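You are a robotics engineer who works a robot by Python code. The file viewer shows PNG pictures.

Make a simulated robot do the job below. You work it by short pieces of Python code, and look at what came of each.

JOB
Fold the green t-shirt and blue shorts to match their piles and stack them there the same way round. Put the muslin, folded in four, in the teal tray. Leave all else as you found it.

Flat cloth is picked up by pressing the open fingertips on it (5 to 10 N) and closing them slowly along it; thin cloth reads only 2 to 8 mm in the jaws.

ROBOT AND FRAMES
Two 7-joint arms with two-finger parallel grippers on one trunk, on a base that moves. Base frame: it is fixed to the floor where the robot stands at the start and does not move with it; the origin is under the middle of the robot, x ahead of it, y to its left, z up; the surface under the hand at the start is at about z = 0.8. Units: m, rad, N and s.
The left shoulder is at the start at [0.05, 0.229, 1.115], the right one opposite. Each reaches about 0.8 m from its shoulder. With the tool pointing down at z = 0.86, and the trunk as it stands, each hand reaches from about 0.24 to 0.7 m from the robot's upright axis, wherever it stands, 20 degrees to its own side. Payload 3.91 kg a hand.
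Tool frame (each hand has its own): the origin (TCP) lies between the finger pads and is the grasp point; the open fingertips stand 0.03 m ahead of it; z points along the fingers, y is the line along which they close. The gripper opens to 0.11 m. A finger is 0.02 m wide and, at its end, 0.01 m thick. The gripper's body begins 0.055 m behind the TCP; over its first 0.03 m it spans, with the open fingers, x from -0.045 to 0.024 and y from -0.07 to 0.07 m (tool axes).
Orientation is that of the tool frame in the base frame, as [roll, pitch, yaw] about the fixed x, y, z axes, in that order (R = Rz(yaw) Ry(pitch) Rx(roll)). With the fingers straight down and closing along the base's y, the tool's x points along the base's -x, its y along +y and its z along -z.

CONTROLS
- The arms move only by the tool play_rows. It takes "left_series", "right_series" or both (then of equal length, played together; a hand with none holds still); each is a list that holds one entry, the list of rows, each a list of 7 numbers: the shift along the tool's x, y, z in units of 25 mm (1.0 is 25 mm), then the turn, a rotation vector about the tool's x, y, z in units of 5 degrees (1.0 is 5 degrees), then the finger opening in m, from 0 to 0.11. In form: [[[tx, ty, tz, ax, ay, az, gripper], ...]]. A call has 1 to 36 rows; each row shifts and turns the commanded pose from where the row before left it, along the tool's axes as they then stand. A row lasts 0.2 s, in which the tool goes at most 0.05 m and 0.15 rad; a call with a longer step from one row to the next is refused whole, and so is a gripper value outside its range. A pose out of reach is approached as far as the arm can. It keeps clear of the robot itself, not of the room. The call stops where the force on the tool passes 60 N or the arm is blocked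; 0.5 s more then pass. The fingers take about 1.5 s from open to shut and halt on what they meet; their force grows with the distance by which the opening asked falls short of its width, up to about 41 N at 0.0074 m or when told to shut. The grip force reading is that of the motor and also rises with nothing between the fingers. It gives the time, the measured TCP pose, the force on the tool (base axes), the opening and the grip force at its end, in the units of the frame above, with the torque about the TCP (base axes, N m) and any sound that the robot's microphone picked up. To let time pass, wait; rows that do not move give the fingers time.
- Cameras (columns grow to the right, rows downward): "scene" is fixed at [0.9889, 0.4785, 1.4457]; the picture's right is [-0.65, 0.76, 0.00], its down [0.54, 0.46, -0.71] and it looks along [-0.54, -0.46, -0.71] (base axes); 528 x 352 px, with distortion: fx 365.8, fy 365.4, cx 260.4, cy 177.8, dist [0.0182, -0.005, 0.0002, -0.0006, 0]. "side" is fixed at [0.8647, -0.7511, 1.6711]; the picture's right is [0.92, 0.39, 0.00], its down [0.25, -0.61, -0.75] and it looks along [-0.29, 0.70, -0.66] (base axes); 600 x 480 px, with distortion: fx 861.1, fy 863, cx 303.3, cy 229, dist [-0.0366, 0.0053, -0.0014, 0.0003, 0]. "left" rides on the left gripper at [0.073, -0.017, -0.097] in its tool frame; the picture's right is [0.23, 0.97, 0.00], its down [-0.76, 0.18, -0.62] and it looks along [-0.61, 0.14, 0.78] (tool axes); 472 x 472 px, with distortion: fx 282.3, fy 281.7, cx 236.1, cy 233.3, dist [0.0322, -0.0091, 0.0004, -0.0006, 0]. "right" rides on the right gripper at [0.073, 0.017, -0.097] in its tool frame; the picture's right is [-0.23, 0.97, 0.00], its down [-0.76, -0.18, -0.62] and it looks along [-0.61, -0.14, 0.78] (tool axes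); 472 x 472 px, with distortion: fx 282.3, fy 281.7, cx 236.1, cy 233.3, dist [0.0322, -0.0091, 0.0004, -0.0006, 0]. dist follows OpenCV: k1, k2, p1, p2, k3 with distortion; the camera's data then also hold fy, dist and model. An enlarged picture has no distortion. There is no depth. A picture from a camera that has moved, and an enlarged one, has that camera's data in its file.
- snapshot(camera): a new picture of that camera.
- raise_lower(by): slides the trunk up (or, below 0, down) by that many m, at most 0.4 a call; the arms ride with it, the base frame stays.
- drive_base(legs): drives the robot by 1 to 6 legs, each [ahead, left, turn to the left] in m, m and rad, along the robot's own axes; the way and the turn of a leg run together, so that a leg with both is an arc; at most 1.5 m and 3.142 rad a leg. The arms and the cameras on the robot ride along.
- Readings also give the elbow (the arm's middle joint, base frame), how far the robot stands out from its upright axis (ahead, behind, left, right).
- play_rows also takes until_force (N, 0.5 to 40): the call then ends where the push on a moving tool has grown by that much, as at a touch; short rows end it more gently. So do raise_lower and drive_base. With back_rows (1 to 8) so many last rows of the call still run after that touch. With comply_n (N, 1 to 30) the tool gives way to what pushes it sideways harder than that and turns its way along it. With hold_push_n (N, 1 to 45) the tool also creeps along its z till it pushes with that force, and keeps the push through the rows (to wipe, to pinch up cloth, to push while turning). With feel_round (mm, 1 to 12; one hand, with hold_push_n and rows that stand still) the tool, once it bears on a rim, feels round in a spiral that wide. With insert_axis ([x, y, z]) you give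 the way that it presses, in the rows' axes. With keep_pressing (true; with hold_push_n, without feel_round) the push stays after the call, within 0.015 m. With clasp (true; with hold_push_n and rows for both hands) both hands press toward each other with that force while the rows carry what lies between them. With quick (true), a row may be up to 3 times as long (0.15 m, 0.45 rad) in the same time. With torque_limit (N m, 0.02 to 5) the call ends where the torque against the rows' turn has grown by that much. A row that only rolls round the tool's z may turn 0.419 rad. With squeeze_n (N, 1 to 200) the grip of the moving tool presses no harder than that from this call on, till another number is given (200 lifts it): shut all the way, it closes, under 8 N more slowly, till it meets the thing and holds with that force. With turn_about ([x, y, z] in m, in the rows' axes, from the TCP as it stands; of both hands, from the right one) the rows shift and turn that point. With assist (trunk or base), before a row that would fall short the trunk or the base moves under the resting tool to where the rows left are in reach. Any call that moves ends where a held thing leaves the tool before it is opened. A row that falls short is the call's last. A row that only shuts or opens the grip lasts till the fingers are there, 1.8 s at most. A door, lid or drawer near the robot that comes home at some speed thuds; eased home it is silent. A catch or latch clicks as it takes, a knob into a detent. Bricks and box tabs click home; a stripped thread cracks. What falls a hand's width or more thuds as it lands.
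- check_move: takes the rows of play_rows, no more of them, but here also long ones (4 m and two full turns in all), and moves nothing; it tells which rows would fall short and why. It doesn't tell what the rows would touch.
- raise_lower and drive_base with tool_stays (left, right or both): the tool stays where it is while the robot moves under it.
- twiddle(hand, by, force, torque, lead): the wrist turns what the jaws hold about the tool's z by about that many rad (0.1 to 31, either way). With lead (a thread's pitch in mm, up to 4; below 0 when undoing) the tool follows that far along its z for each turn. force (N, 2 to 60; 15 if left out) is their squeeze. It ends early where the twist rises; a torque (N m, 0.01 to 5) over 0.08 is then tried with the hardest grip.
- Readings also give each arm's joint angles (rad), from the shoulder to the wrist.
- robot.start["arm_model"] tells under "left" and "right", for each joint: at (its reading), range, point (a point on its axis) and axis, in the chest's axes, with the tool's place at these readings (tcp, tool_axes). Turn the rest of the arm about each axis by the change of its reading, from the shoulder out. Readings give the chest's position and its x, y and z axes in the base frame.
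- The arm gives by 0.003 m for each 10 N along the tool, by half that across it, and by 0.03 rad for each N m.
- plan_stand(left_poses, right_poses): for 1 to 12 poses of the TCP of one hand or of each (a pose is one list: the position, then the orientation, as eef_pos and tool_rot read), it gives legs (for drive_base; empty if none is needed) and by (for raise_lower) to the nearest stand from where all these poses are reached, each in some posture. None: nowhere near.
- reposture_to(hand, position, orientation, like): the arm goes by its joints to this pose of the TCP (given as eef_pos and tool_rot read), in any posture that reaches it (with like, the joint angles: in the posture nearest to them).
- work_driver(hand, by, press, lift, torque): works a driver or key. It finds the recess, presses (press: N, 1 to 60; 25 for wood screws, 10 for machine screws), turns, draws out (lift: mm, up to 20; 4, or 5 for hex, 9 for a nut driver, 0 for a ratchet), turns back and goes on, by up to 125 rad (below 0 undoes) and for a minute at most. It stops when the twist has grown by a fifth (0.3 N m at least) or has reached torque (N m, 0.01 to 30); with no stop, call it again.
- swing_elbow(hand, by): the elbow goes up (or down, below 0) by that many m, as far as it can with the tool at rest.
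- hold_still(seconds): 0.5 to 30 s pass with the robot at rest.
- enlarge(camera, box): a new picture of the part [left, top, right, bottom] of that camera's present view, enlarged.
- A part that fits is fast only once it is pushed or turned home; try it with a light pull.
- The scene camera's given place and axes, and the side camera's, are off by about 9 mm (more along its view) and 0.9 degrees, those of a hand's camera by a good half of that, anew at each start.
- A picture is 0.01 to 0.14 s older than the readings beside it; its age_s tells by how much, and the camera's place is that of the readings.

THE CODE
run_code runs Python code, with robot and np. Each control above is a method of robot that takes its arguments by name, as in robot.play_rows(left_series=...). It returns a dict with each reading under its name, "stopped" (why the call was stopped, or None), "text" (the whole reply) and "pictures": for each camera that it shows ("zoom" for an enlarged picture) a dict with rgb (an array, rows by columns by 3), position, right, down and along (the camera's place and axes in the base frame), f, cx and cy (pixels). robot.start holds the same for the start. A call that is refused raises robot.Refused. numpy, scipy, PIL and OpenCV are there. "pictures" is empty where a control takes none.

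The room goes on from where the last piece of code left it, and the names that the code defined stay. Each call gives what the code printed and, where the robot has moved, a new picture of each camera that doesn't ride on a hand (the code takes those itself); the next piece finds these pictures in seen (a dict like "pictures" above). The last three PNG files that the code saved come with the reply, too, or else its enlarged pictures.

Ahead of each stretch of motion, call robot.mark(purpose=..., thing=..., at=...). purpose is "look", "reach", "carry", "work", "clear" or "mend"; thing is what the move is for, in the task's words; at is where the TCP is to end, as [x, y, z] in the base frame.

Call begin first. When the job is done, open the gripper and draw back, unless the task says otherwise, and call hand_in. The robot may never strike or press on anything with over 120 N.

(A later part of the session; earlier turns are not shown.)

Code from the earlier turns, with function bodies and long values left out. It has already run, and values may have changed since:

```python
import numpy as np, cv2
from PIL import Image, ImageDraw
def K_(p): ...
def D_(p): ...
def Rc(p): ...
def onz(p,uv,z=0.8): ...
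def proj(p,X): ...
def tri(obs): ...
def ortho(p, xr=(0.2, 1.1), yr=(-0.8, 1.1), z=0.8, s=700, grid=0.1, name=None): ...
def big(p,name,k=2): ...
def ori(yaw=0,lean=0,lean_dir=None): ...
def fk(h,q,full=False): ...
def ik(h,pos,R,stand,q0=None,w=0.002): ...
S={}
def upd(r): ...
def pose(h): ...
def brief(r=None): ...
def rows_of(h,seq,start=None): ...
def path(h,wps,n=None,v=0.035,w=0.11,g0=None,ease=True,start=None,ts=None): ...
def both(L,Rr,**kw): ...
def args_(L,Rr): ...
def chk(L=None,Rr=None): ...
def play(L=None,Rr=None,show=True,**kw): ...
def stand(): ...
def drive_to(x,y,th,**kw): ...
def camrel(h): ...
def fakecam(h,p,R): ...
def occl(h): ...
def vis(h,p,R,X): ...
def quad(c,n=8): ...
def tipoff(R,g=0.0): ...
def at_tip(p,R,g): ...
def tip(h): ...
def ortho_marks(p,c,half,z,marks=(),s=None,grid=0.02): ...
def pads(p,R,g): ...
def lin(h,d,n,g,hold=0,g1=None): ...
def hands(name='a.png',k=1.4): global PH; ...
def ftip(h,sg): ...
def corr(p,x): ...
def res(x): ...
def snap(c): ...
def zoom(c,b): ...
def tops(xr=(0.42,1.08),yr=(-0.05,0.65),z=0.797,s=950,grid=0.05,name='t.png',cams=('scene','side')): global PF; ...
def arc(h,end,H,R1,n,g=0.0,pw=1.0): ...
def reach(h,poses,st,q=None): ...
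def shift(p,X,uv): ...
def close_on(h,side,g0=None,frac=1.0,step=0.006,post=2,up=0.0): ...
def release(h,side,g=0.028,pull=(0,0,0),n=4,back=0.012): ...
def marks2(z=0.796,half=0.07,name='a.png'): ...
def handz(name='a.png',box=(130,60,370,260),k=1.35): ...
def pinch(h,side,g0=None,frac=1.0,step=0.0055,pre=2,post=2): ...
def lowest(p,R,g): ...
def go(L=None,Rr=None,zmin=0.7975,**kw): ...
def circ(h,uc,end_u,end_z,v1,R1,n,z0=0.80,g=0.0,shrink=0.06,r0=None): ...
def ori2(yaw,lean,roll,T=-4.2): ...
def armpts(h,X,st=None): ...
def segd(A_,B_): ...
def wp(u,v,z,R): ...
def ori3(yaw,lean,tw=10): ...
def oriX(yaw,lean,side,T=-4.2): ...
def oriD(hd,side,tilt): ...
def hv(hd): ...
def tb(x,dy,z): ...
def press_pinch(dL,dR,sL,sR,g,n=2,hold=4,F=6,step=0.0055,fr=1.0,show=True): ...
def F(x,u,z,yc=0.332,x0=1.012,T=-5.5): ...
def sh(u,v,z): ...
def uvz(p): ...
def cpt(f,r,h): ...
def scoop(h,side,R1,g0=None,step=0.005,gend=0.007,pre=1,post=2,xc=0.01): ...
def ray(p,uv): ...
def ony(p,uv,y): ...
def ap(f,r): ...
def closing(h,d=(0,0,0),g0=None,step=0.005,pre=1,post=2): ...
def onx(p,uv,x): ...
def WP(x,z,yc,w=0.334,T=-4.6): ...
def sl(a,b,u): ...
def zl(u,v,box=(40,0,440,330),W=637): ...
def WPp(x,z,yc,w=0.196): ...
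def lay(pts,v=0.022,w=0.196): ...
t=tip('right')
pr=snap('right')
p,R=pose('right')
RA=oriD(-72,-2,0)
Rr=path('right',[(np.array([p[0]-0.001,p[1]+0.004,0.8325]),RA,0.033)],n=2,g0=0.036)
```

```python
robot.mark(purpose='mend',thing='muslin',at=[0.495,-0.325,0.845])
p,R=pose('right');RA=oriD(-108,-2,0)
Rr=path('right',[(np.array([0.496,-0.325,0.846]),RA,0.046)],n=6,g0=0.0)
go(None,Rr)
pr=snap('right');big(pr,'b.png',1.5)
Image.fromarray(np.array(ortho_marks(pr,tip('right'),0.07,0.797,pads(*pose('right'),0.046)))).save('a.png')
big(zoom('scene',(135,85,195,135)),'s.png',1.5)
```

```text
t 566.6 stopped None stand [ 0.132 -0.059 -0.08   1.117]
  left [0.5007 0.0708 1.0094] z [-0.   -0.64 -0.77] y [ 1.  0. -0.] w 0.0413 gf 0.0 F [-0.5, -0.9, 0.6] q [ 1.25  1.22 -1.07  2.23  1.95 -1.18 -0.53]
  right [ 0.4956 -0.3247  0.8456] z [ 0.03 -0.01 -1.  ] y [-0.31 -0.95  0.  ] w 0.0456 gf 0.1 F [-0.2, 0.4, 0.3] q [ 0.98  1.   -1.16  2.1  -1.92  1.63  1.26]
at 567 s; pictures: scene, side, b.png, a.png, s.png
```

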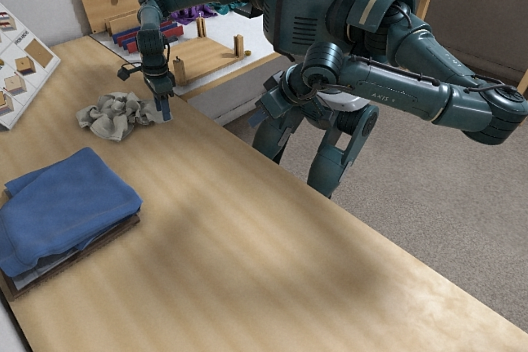

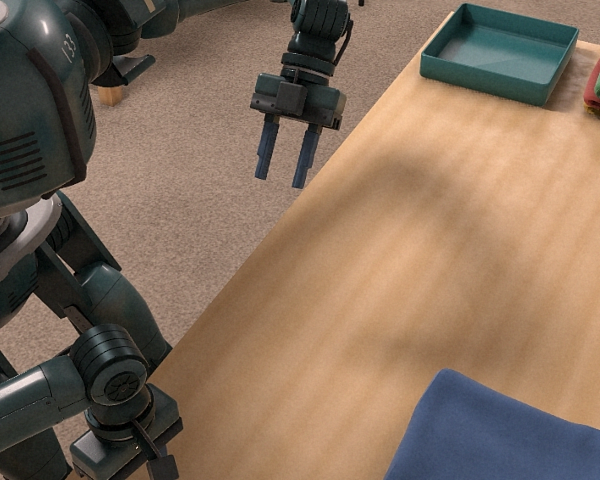

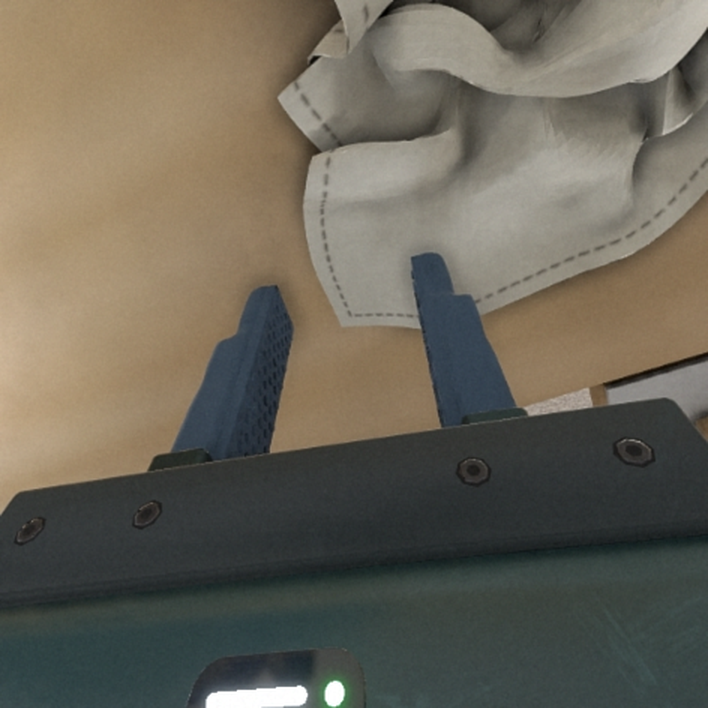

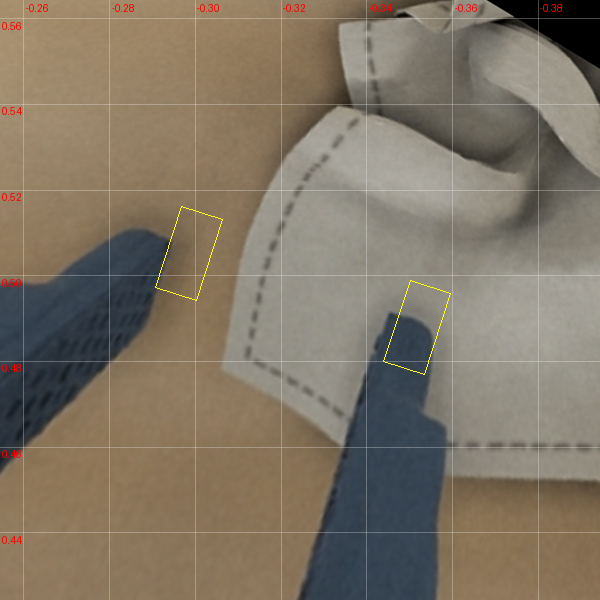

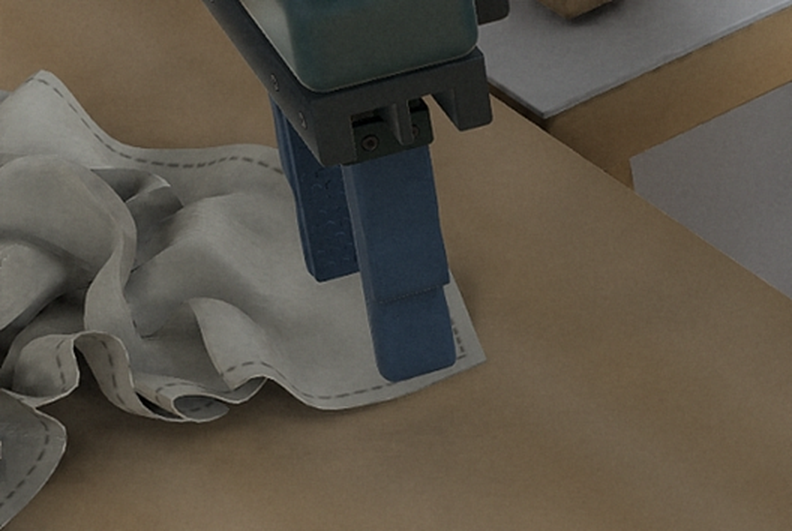

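```python
robot.mark(purpose='reach',thing='muslin',at=[0.49,-0.345,0.829])
RA=oriD(-108,-1,0)
go(None,path('right',[(np.array([0.493,-0.326,0.8325]),RA,0.046)],n=2,g0=0.046))
press_pinch(None,(0,0,-0.004),None,1,0.046,F=8,step=0.004)
big(zoom('scene',(135,85,195,135)),'s.png',1.5)
```

```text
t 567.5 stopped None stand [ 0.132 -0.059 -0.08   1.117]
  left [0.5008 0.0708 1.0093] z [-0.   -0.64 -0.77] y [ 1.  0. -0.] w 0.0413 gf 0.0 F [-0.5, -1.0, 0.5] q [ 1.25  1.22 -1.07  2.23  1.95 -1.18 -0.53]
  right [ 0.4932 -0.3269  0.8317] z [ 0.01 -0.01 -1.  ] y [-0.31 -0.95  0.  ] w 0.0456 gf 0.1 F [0.0, 0.6, 0.6] q [ 0.95  1.   -1.17  2.09 -1.93  1.6   1.24]
t 568.8 stopped None stand [ 0.132 -0.059 -0.08   1.117]
  left [0.5004 0.0711 1.0093] z [ 0.   -0.64 -0.77] y [ 1.  0. -0.] w 0.0413 gf 0.0 F [-0.6, -0.9, 0.5] q [ 1.25  1.22 -1.07  2.23  1.95 -1.18 -0.53]
  right [ 0.4932 -0.3265  0.8276] z [ 0.01 -0.01 -1.  ] y [-0.31 -0.95  0.01] w 0.0456 gf 0.3 F [-0.8, 0.6, 7.7] q [ 0.94  1.   -1.18  2.08 -1.94  1.6   1.24]
[array([ 0.4926, -0.3265,  0.7976])]
t 571.4 stopped None stand [ 0.132 -0.059 -0.08   1.117]
  left [0.5004 0.0713 1.0094] z [ 0.   -0.64 -0.77] y [ 1.  0. -0.] w 0.0413 gf 0.0 F [-0.6, -0.9, 0.6] q [ 1.25  1.22 -1.07  2.23  1.95 -1.18 -0.53]
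  right [ 0.4875 -0.3454  0.8279] z [ 0.02 -0.   -1.  ] y [-0.31 -0.95 -0.  ] w 0.0067 gf 4.8 F [1.2, 2.5, 9.3] q [ 0.92  1.07 -1.16  2.1  -1.93  1.56  1.19]
[array([ 0.4867, -0.3451,  0.7979])]
at 571 s; pictures: scene, side, b.png, a.png, s.png
```

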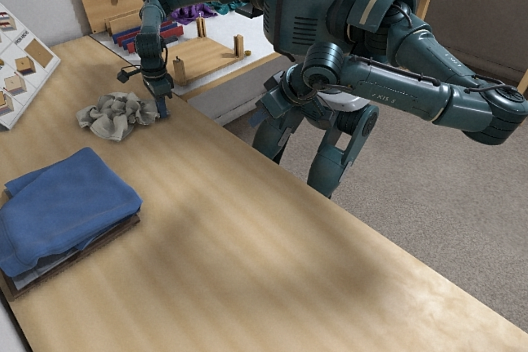

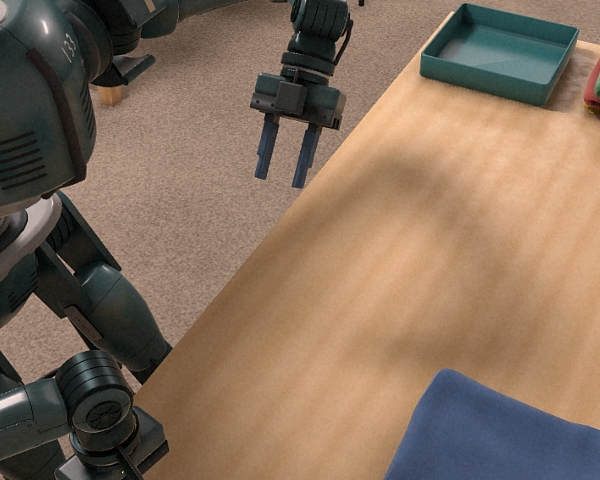

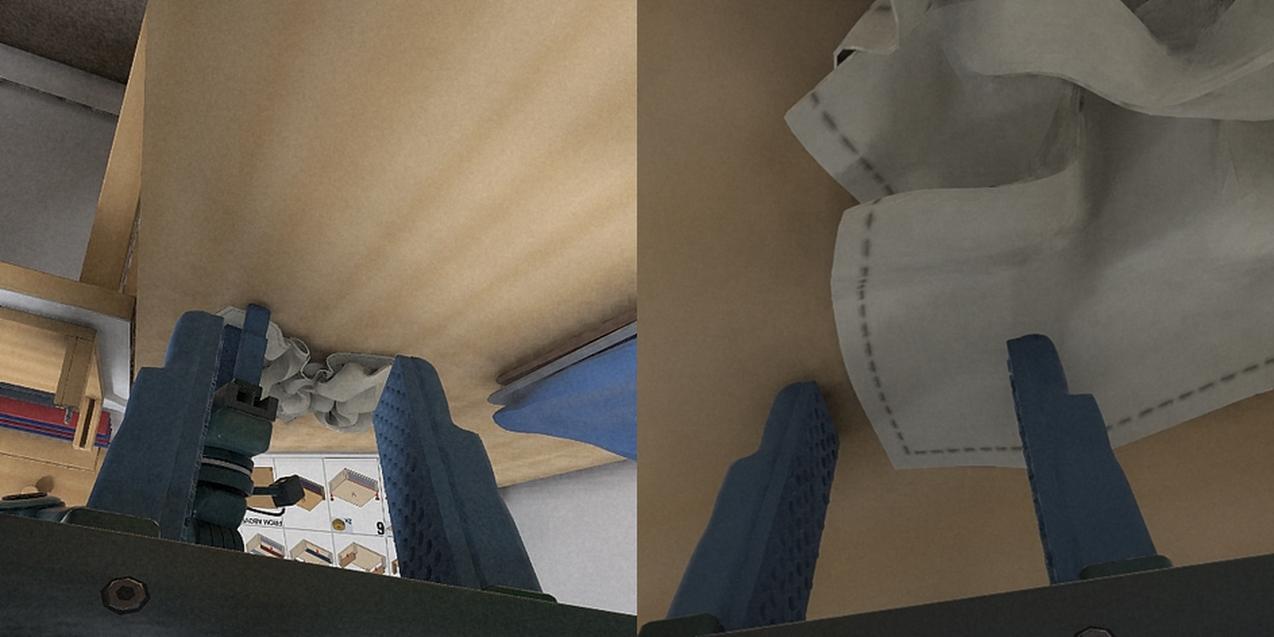

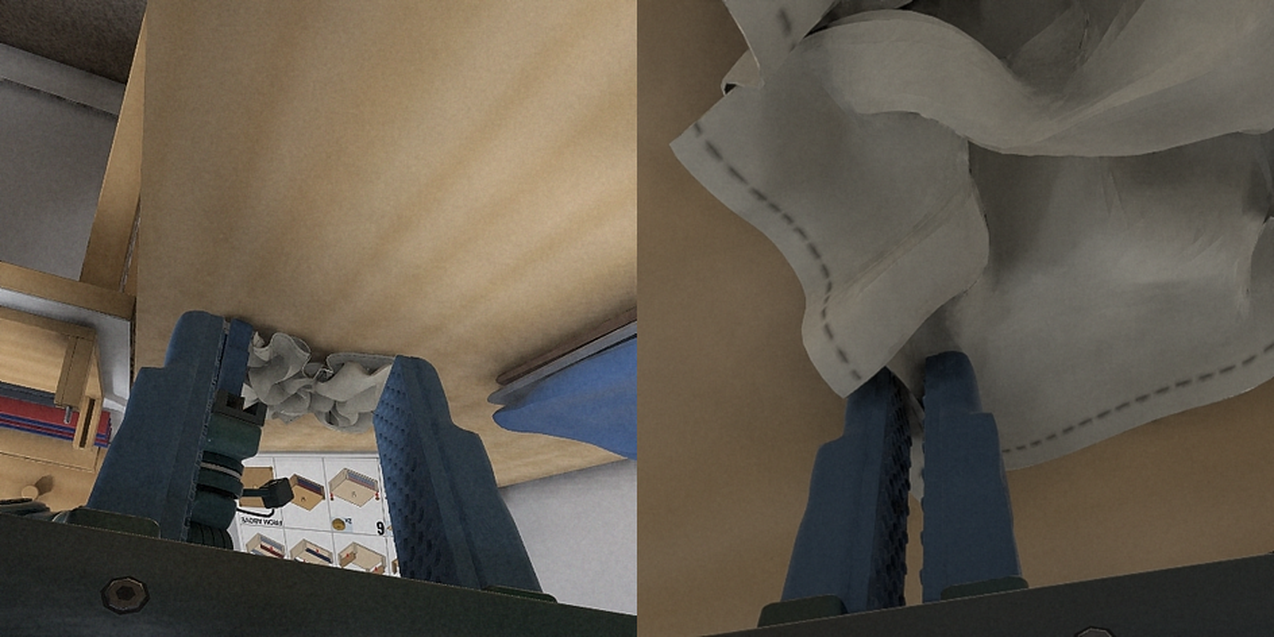

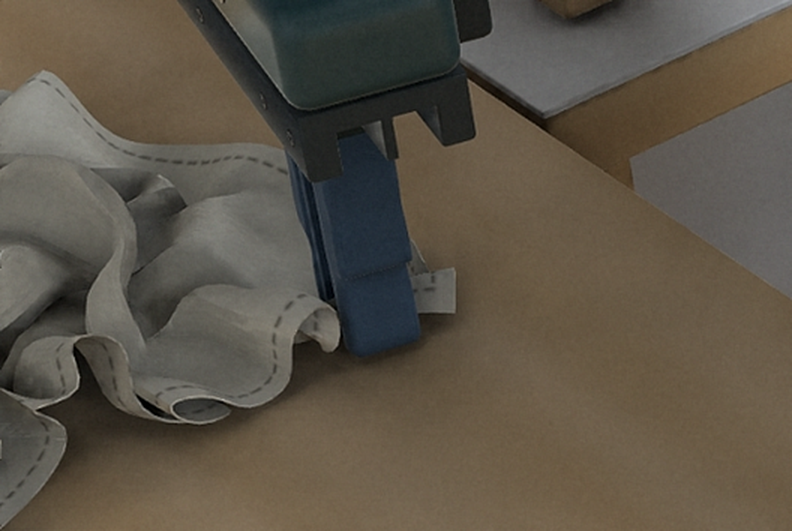

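```python
robot.mark(purpose='carry',thing='muslin',at=[0.50,-0.34,0.93])
go(None,lin('right',(0.008,0.0,0.09),6,0.0))
handz('a.png',box=(100,40,400,280));big(zoom('scene',(80,50,220,150)),'s.png',1.5)
```

```text
t 573.6 stopped None stand [ 0.132 -0.059 -0.08   1.117]
  left [0.5008 0.0708 1.0094] z [-0.   -0.64 -0.77] y [ 1.  0. -0.] w 0.0413 gf 0.0 F [-0.7, -0.8, 0.5] q [ 1.25  1.22 -1.07  2.23  1.95 -1.18 -0.53]
  right [ 0.4946 -0.3467  0.9139] z [ 0.02 -0.01 -1.  ] y [-0.31 -0.95  0.  ] w 0.0019 gf 41.3 F [-0.1, 0.4, 0.2] q [ 1.08  1.06 -1.05  2.12 -1.74  1.76  1.21]
at 574 s; pictures: scene, side, a.png, s.png
```

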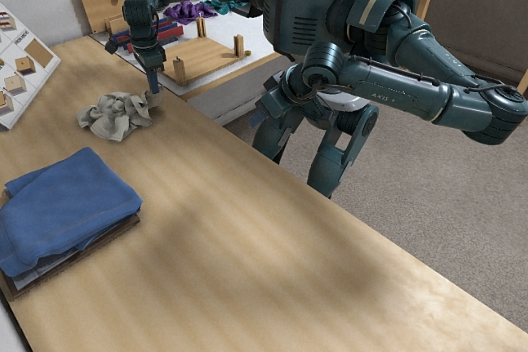

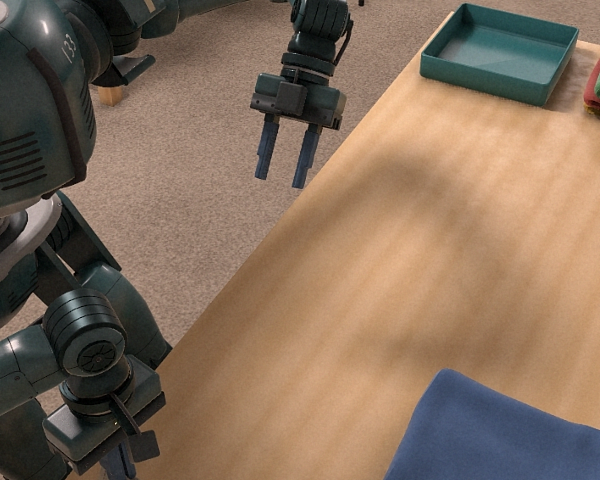

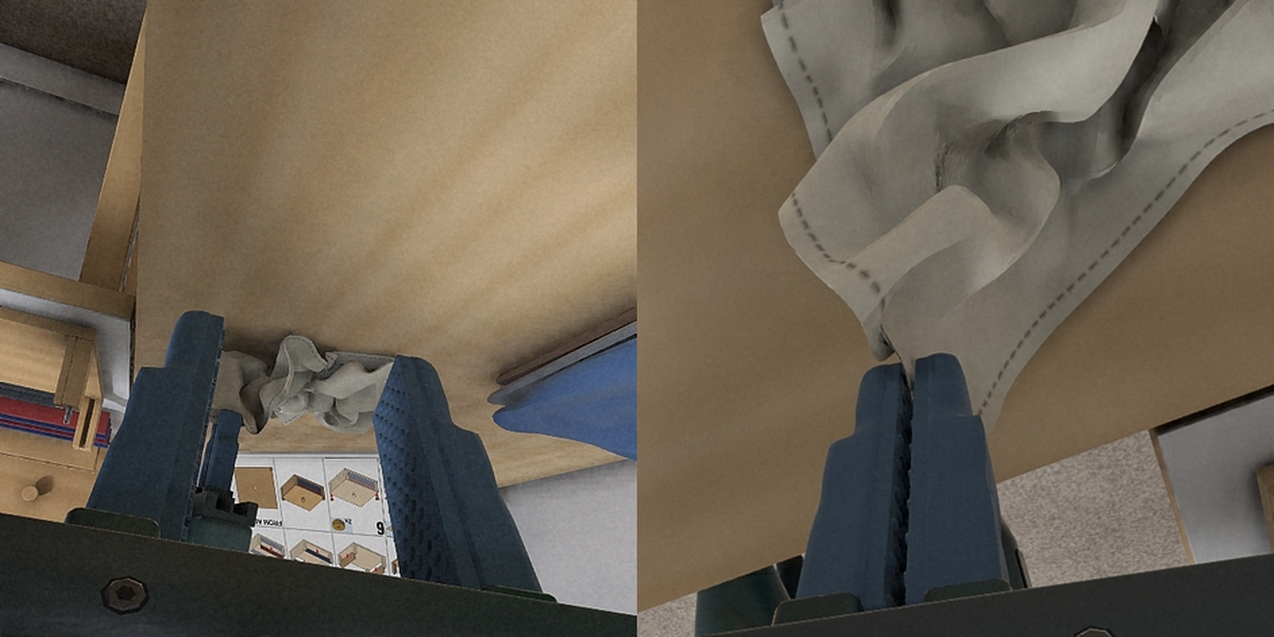

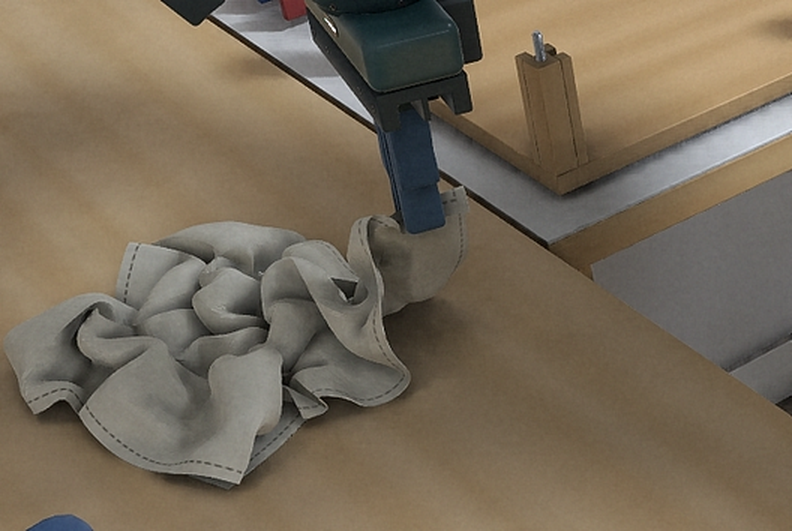

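```python
WR=[at_tip((0.53,-0.35,1.03),oriD(-100,-18,0),0.0),at_tip((0.56,-0.31,1.20),oriD(-85,-42,0),0.0),at_tip((0.57,-0.24,1.36),oriD(-70,-62,0),0.0)]
Rr=path('right',WR,v=0.035,g0=0.0)
robot.mark(purpose='carry',thing='muslin',at=list(map(float,Rr[-1][0])))
go(None,Rr)
hands('a.png');big(snap('scene'),'s.png',2);big(snap('side'),'d.png',1.5)
```

```text
t 577.6 stopped None stand [ 0.132 -0.059 -0.08   1.118]
  left [0.5007 0.0708 1.0094] z [ 0.   -0.64 -0.77] y [ 1.  0. -0.] w 0.0413 gf 0.2 F [-0.8, -0.9, 0.5] q [ 1.25  1.22 -1.07  2.23  1.95 -1.18 -0.53]
  right [ 0.549  -0.2485  1.3837] z [ 0.83  0.3  -0.47] y [ 0.34 -0.94  0.  ] w 0.0019 gf 41.4 F [-0.6, -0.4, 0.6] q [ 2.08  0.72 -0.89  1.75 -1.68  1.64  0.67]
at 579 s; pictures: scene, side, a.png, s.png, d.png
```

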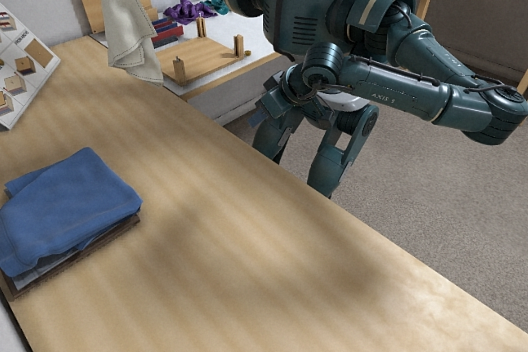

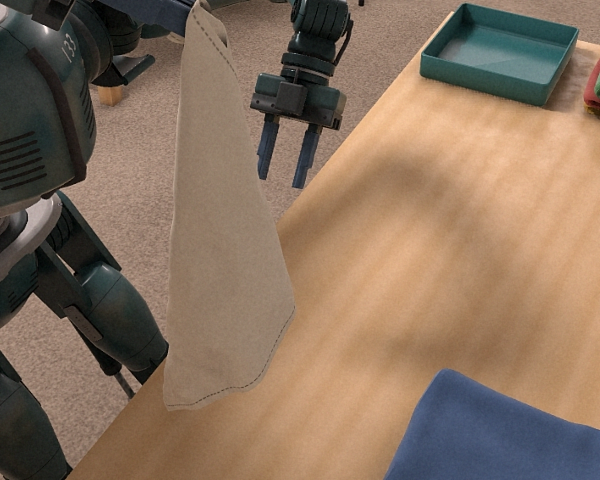

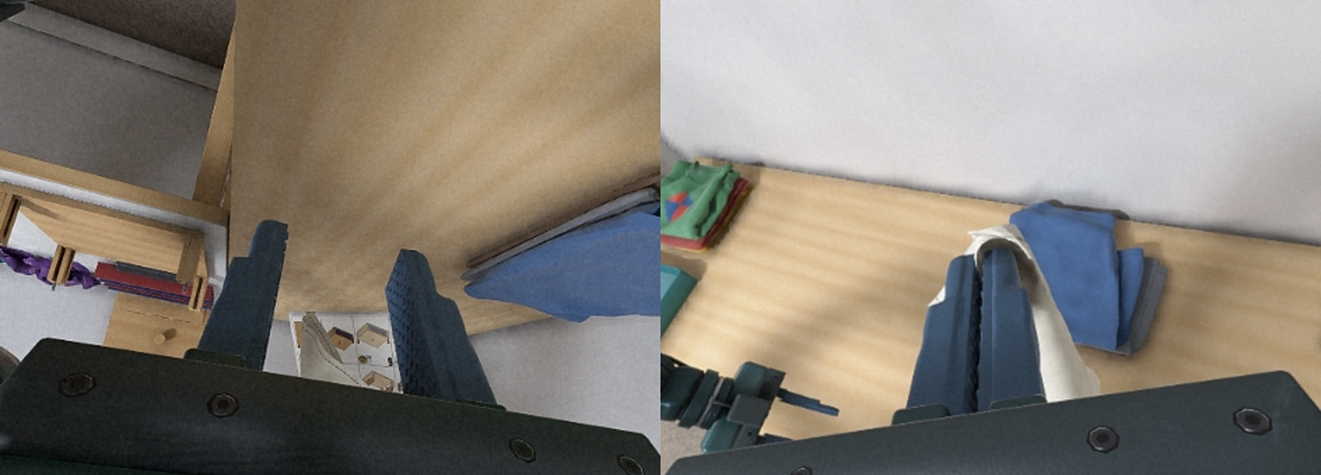

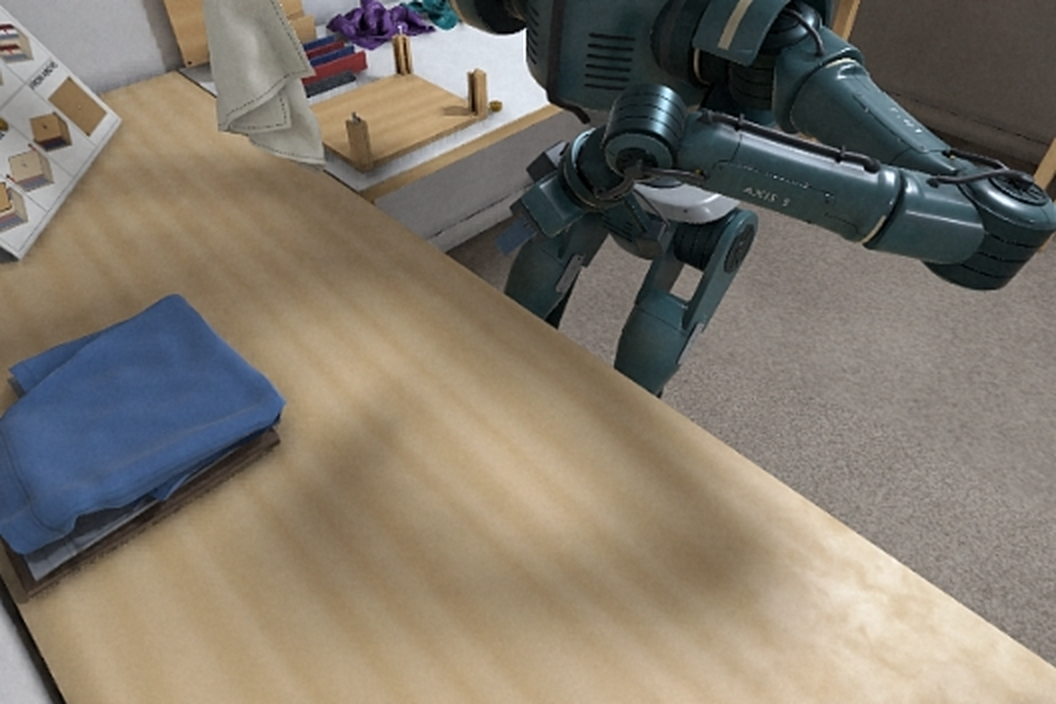

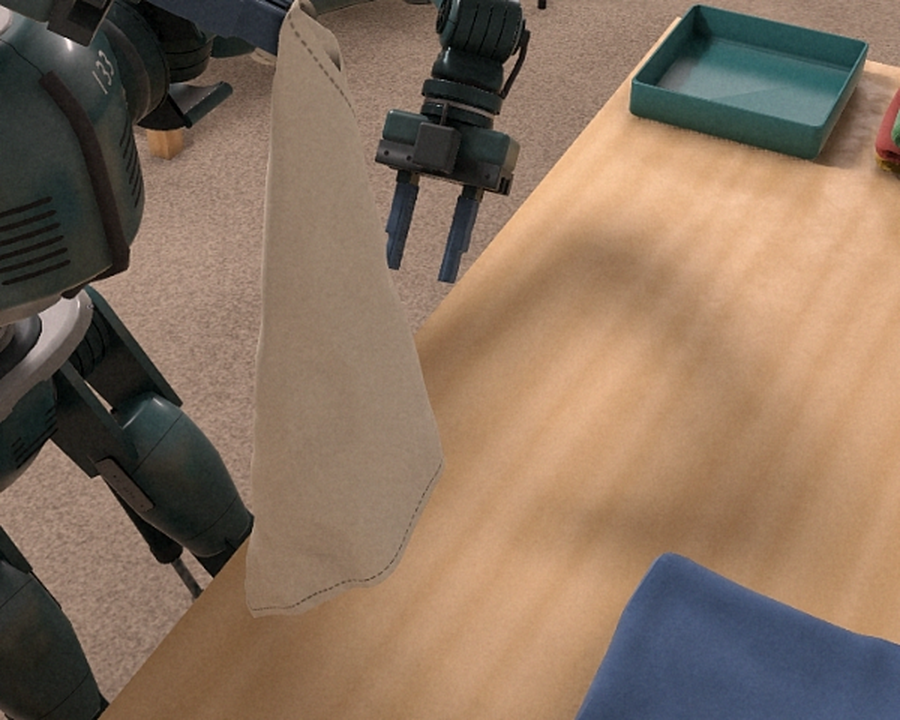

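```python
robot.mark(purpose='carry',thing='muslin',at=[0.56,0.11,1.38])
drive_to(0.14,0.29,-0.078)
print(tip('right').round(3),tip('left').round(3))
ps=snap('scene');pd=snap('side')
big(ps,'s.png',2);big(pd,'d.png',1.5);hands('a.png')
```

```text
[0.578 0.105 1.36 ] [0.508 0.404 0.98 ]
at 584 s; pictures: scene, side, s.png, d.png, a.png
```

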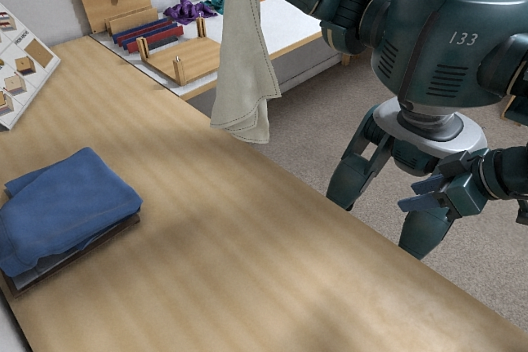

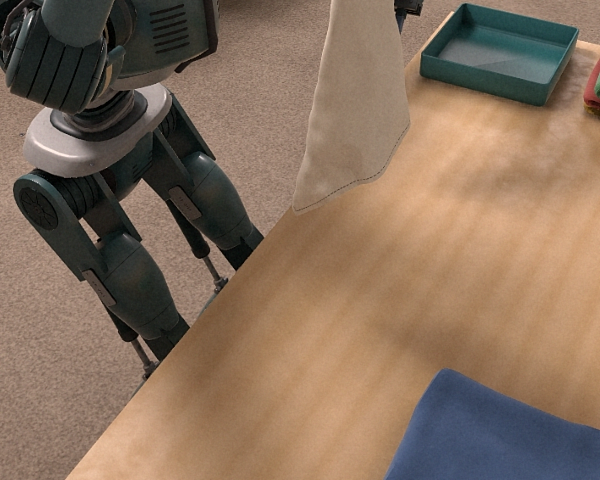

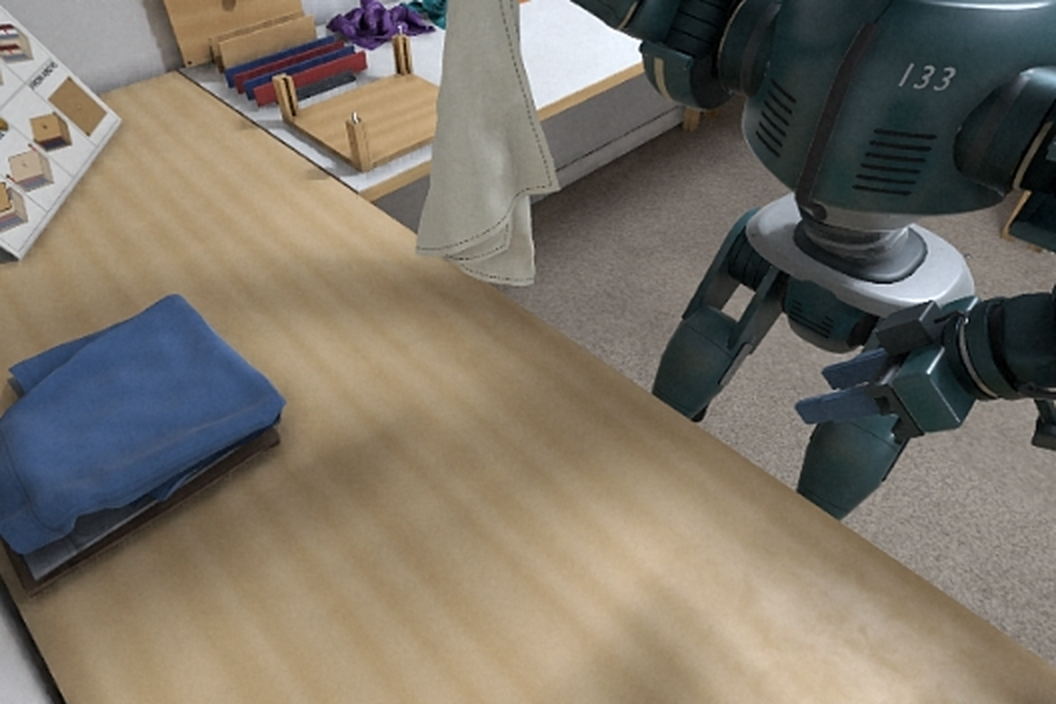

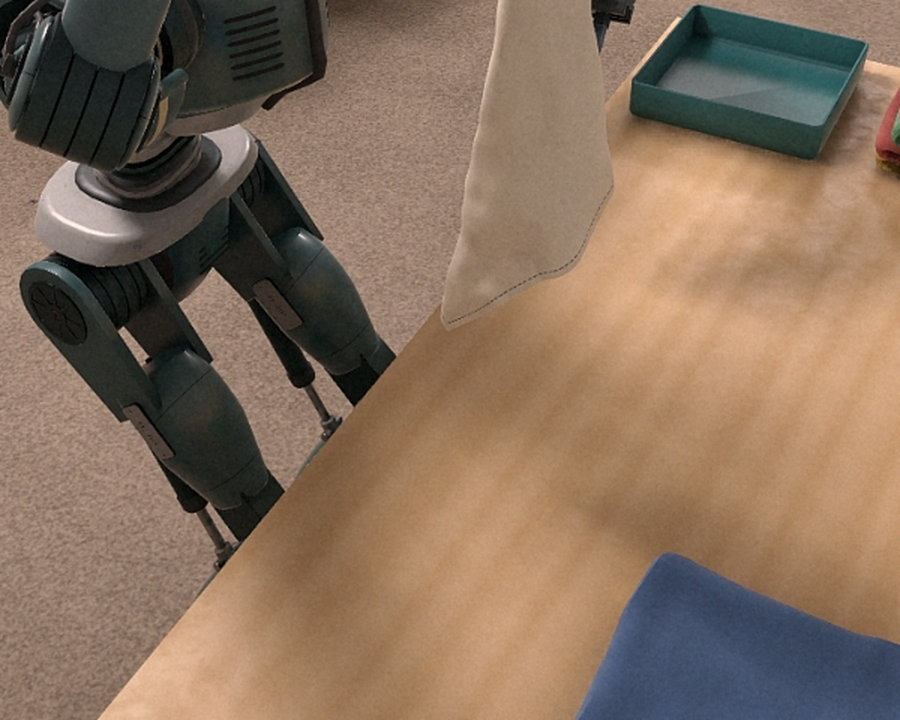

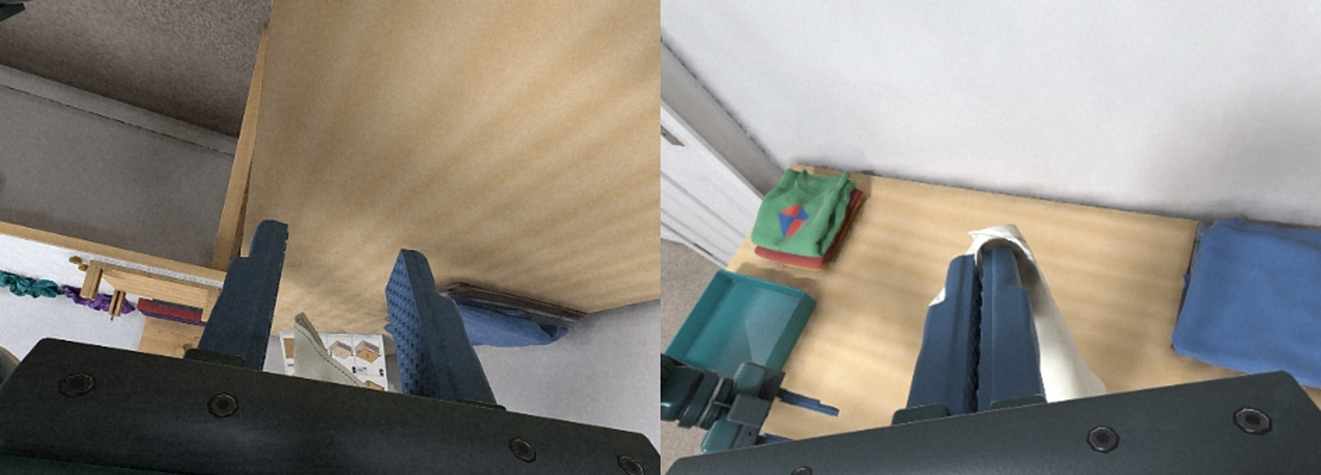

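```python
for x in(0.52,0.55,0.58): print(onx(ps,(279,94.5),x).round(3))
print('bottom',tri([(ps,(267,142)),(pd,(297,219))]), 'fold',tri([(ps,(208,126)),(pd,(408,125))]))
L=path('left',[at_tip((0.50,0.27,0.985),oriD(10,72,0),0.05)],v=0.03,g0=0.041)
robot.mark(purpose='reach',thing='muslin',at=list(map(float,L[-1][0])))
go(L,None)
pl=snap('left');ps=snap('scene');big(pl,'a.png',2);zs=zoom('scene',(200,20,320,150));big(zs,'s.png',2)
```

```text
[0.52  0.119 1.076]
[0.55  0.142 1.1  ]
[0.58  0.165 1.124]
bottom (array([0.5087407 , 0.0739574 , 0.92005956]), [4.924235861465298, 8.128956504325185]) fold (array([0.66330475, 0.09116603, 1.08124545]), [6.684903293489143, 9.387373664172975])
t 586.4 stopped None stand [ 0.14   0.285 -0.077  1.117]
  left [0.4958 0.2952 1.0034] z [ 0.16 -0.94 -0.31] y [0.99 0.17 0.  ] w 0.0502 gf 0.1 F [-1.1, -1.7, 1.5] q [ 0.99  1.06 -1.17  2.38  1.47 -0.44 -0.18]
  right [0.5579 0.0972 1.383 ] z [ 0.83  0.3  -0.47] y [ 0.35 -0.94  0.  ] w 0.0019 gf 41.0 F [-1.1, -0.4, 0.6] q [ 2.08  0.72 -0.89  1.75 -1.68  1.64  0.67]
at 586 s; pictures: scene, side, a.png, s.png
```

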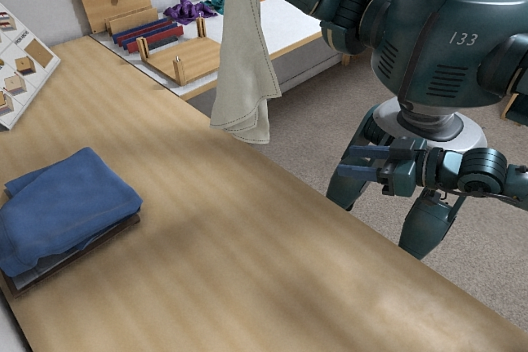

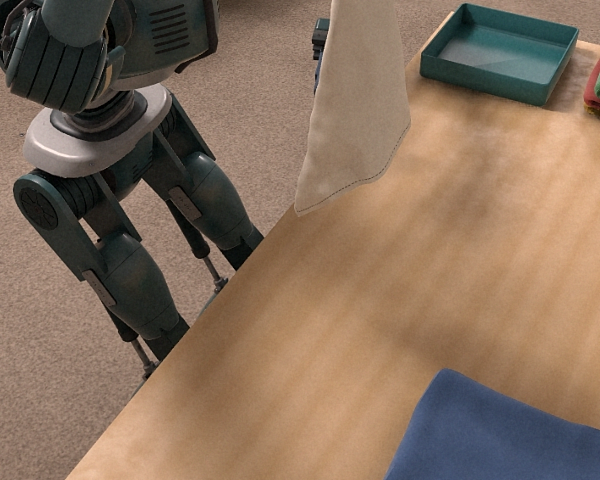

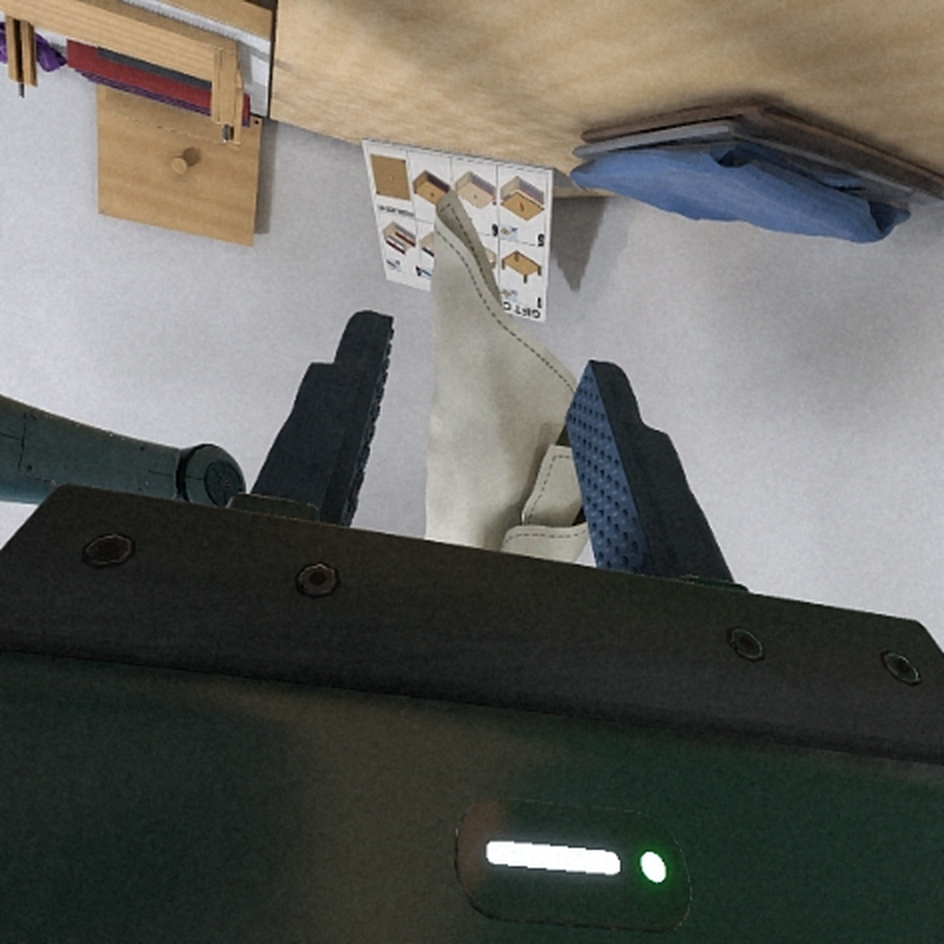

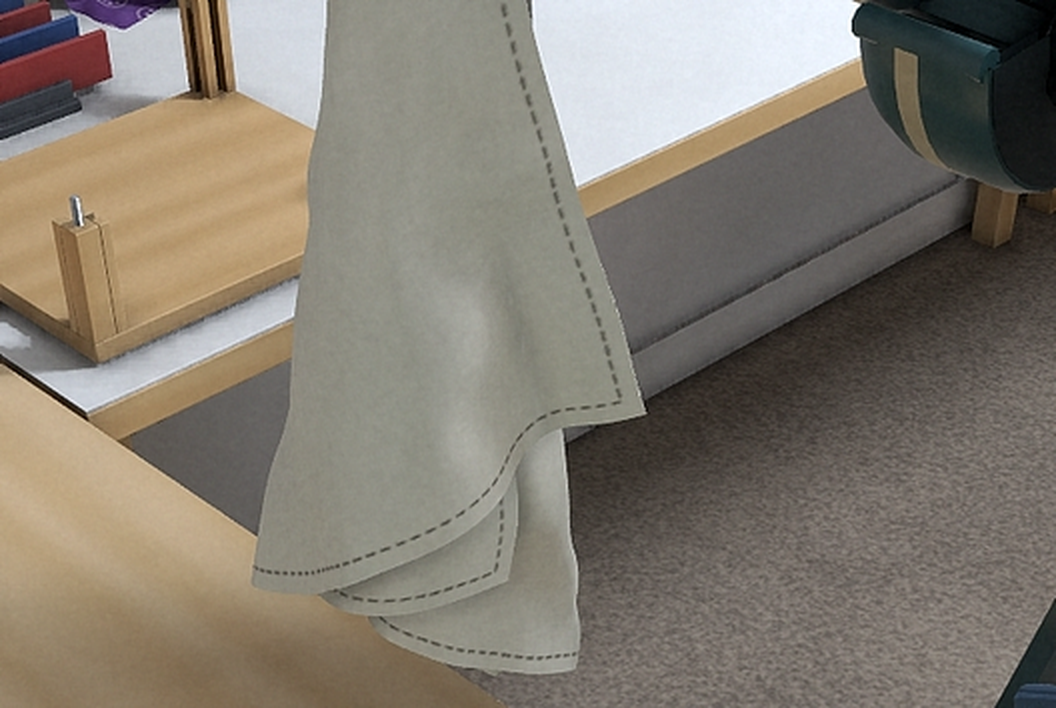

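```python
zl2=zoom('left',(220,190,320,290));big(zl2,'a.png',1.6)
print('inner corner',tri([(zs,(508/2,580/2)),(pl,(550/2,446/2))]))
print('outer corner',tri([(zs,(645/2,412/2)),(pl,(502/2,548/2))]))
print('bend',tri([(zs,(565/2,428/2)),(pl,(522/2,525/2))]))
print('bottom',tri([(zs,(577/2,668/2)),(pl,(436/2,212/2))]))
for x in(0.52,0.53,0.54,0.55,0.56,0.57):
    P=onx(zs,(645/2,412/2),x);print(P.round(3),np.round(proj(pl,P),1)*2)
```

```text
inner corner (array([0.59579598, 0.13037641, 1.05231413]), [1.8975522441318886, 1.119681801499795])
outer corner (array([0.56768687, 0.15839075, 1.10824394]), [7.441165750584965, 4.188496966646476])
bend (array([0.58388434, 0.14024217, 1.10250205]), [7.385757197367556, 3.9405176046641985])
bottom (array([0.51572347, 0.09557626, 0.94742727]), [2.623364470430742, 2.0959984978231994])
[0.52  0.125 1.076] [[410.6 464.6]]
[0.53  0.133 1.084] [[428.  485.4]]
[0.54  0.14  1.092] [[445.4 506.4]]
[0.55  0.148 1.1  ] [[463.  527.6]]
[0.56  0.155 1.108] [[480.8 548.8]]
[0.57  0.163 1.116] [[498.8 570.4]]
at 586 s; pictures: a.png
```

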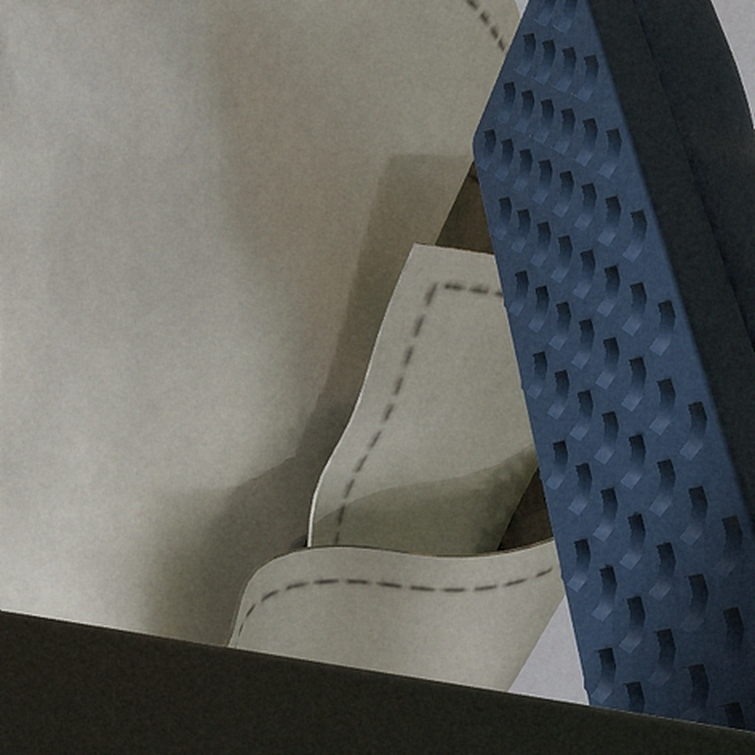

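```python
B=np.array([0.570,0.165,1.118])
RB=oriD(22,78,0);zB=RB.apply([0,0,1])
tcp=B+np.array([0,0,0.02])-zB*0.065
L=path('left',[(tcp,RB,0.04)],v=0.03,g0=0.05)
robot.mark(purpose='reach',thing='muslin',at=list(map(float,tcp)))
go(L,None)
pl=snap('left');zl2=zoom('left',(140,60,340,260));big(zl2,'a.png',1.8);zs=zoom('scene',(230,40,350,130));big(zs,'s.png',2)
big(zoom('side',(280,0,440,130)),'d.png',1.3)
```

```text
t 589.0 stopped None stand [ 0.14   0.285 -0.077  1.117]
  left [0.5462 0.2225 1.1511] z [ 0.37 -0.9  -0.21] y [0.93 0.38 0.  ] w 0.0396 gf 0.0 F [-1.6, -2.0, 2.2] q [ 1.28  0.64 -0.97  2.24  1.03 -0.81  0.55]
  right [0.558  0.0971 1.3829] z [ 0.83  0.3  -0.47] y [ 0.35 -0.94  0.  ] w 0.0019 gf 40.9 F [-1.1, -0.5, 0.6] q [ 2.08  0.72 -0.89  1.75 -1.68  1.64  0.67]
at 589 s; pictures: scene, side, a.png, s.png, d.png
```

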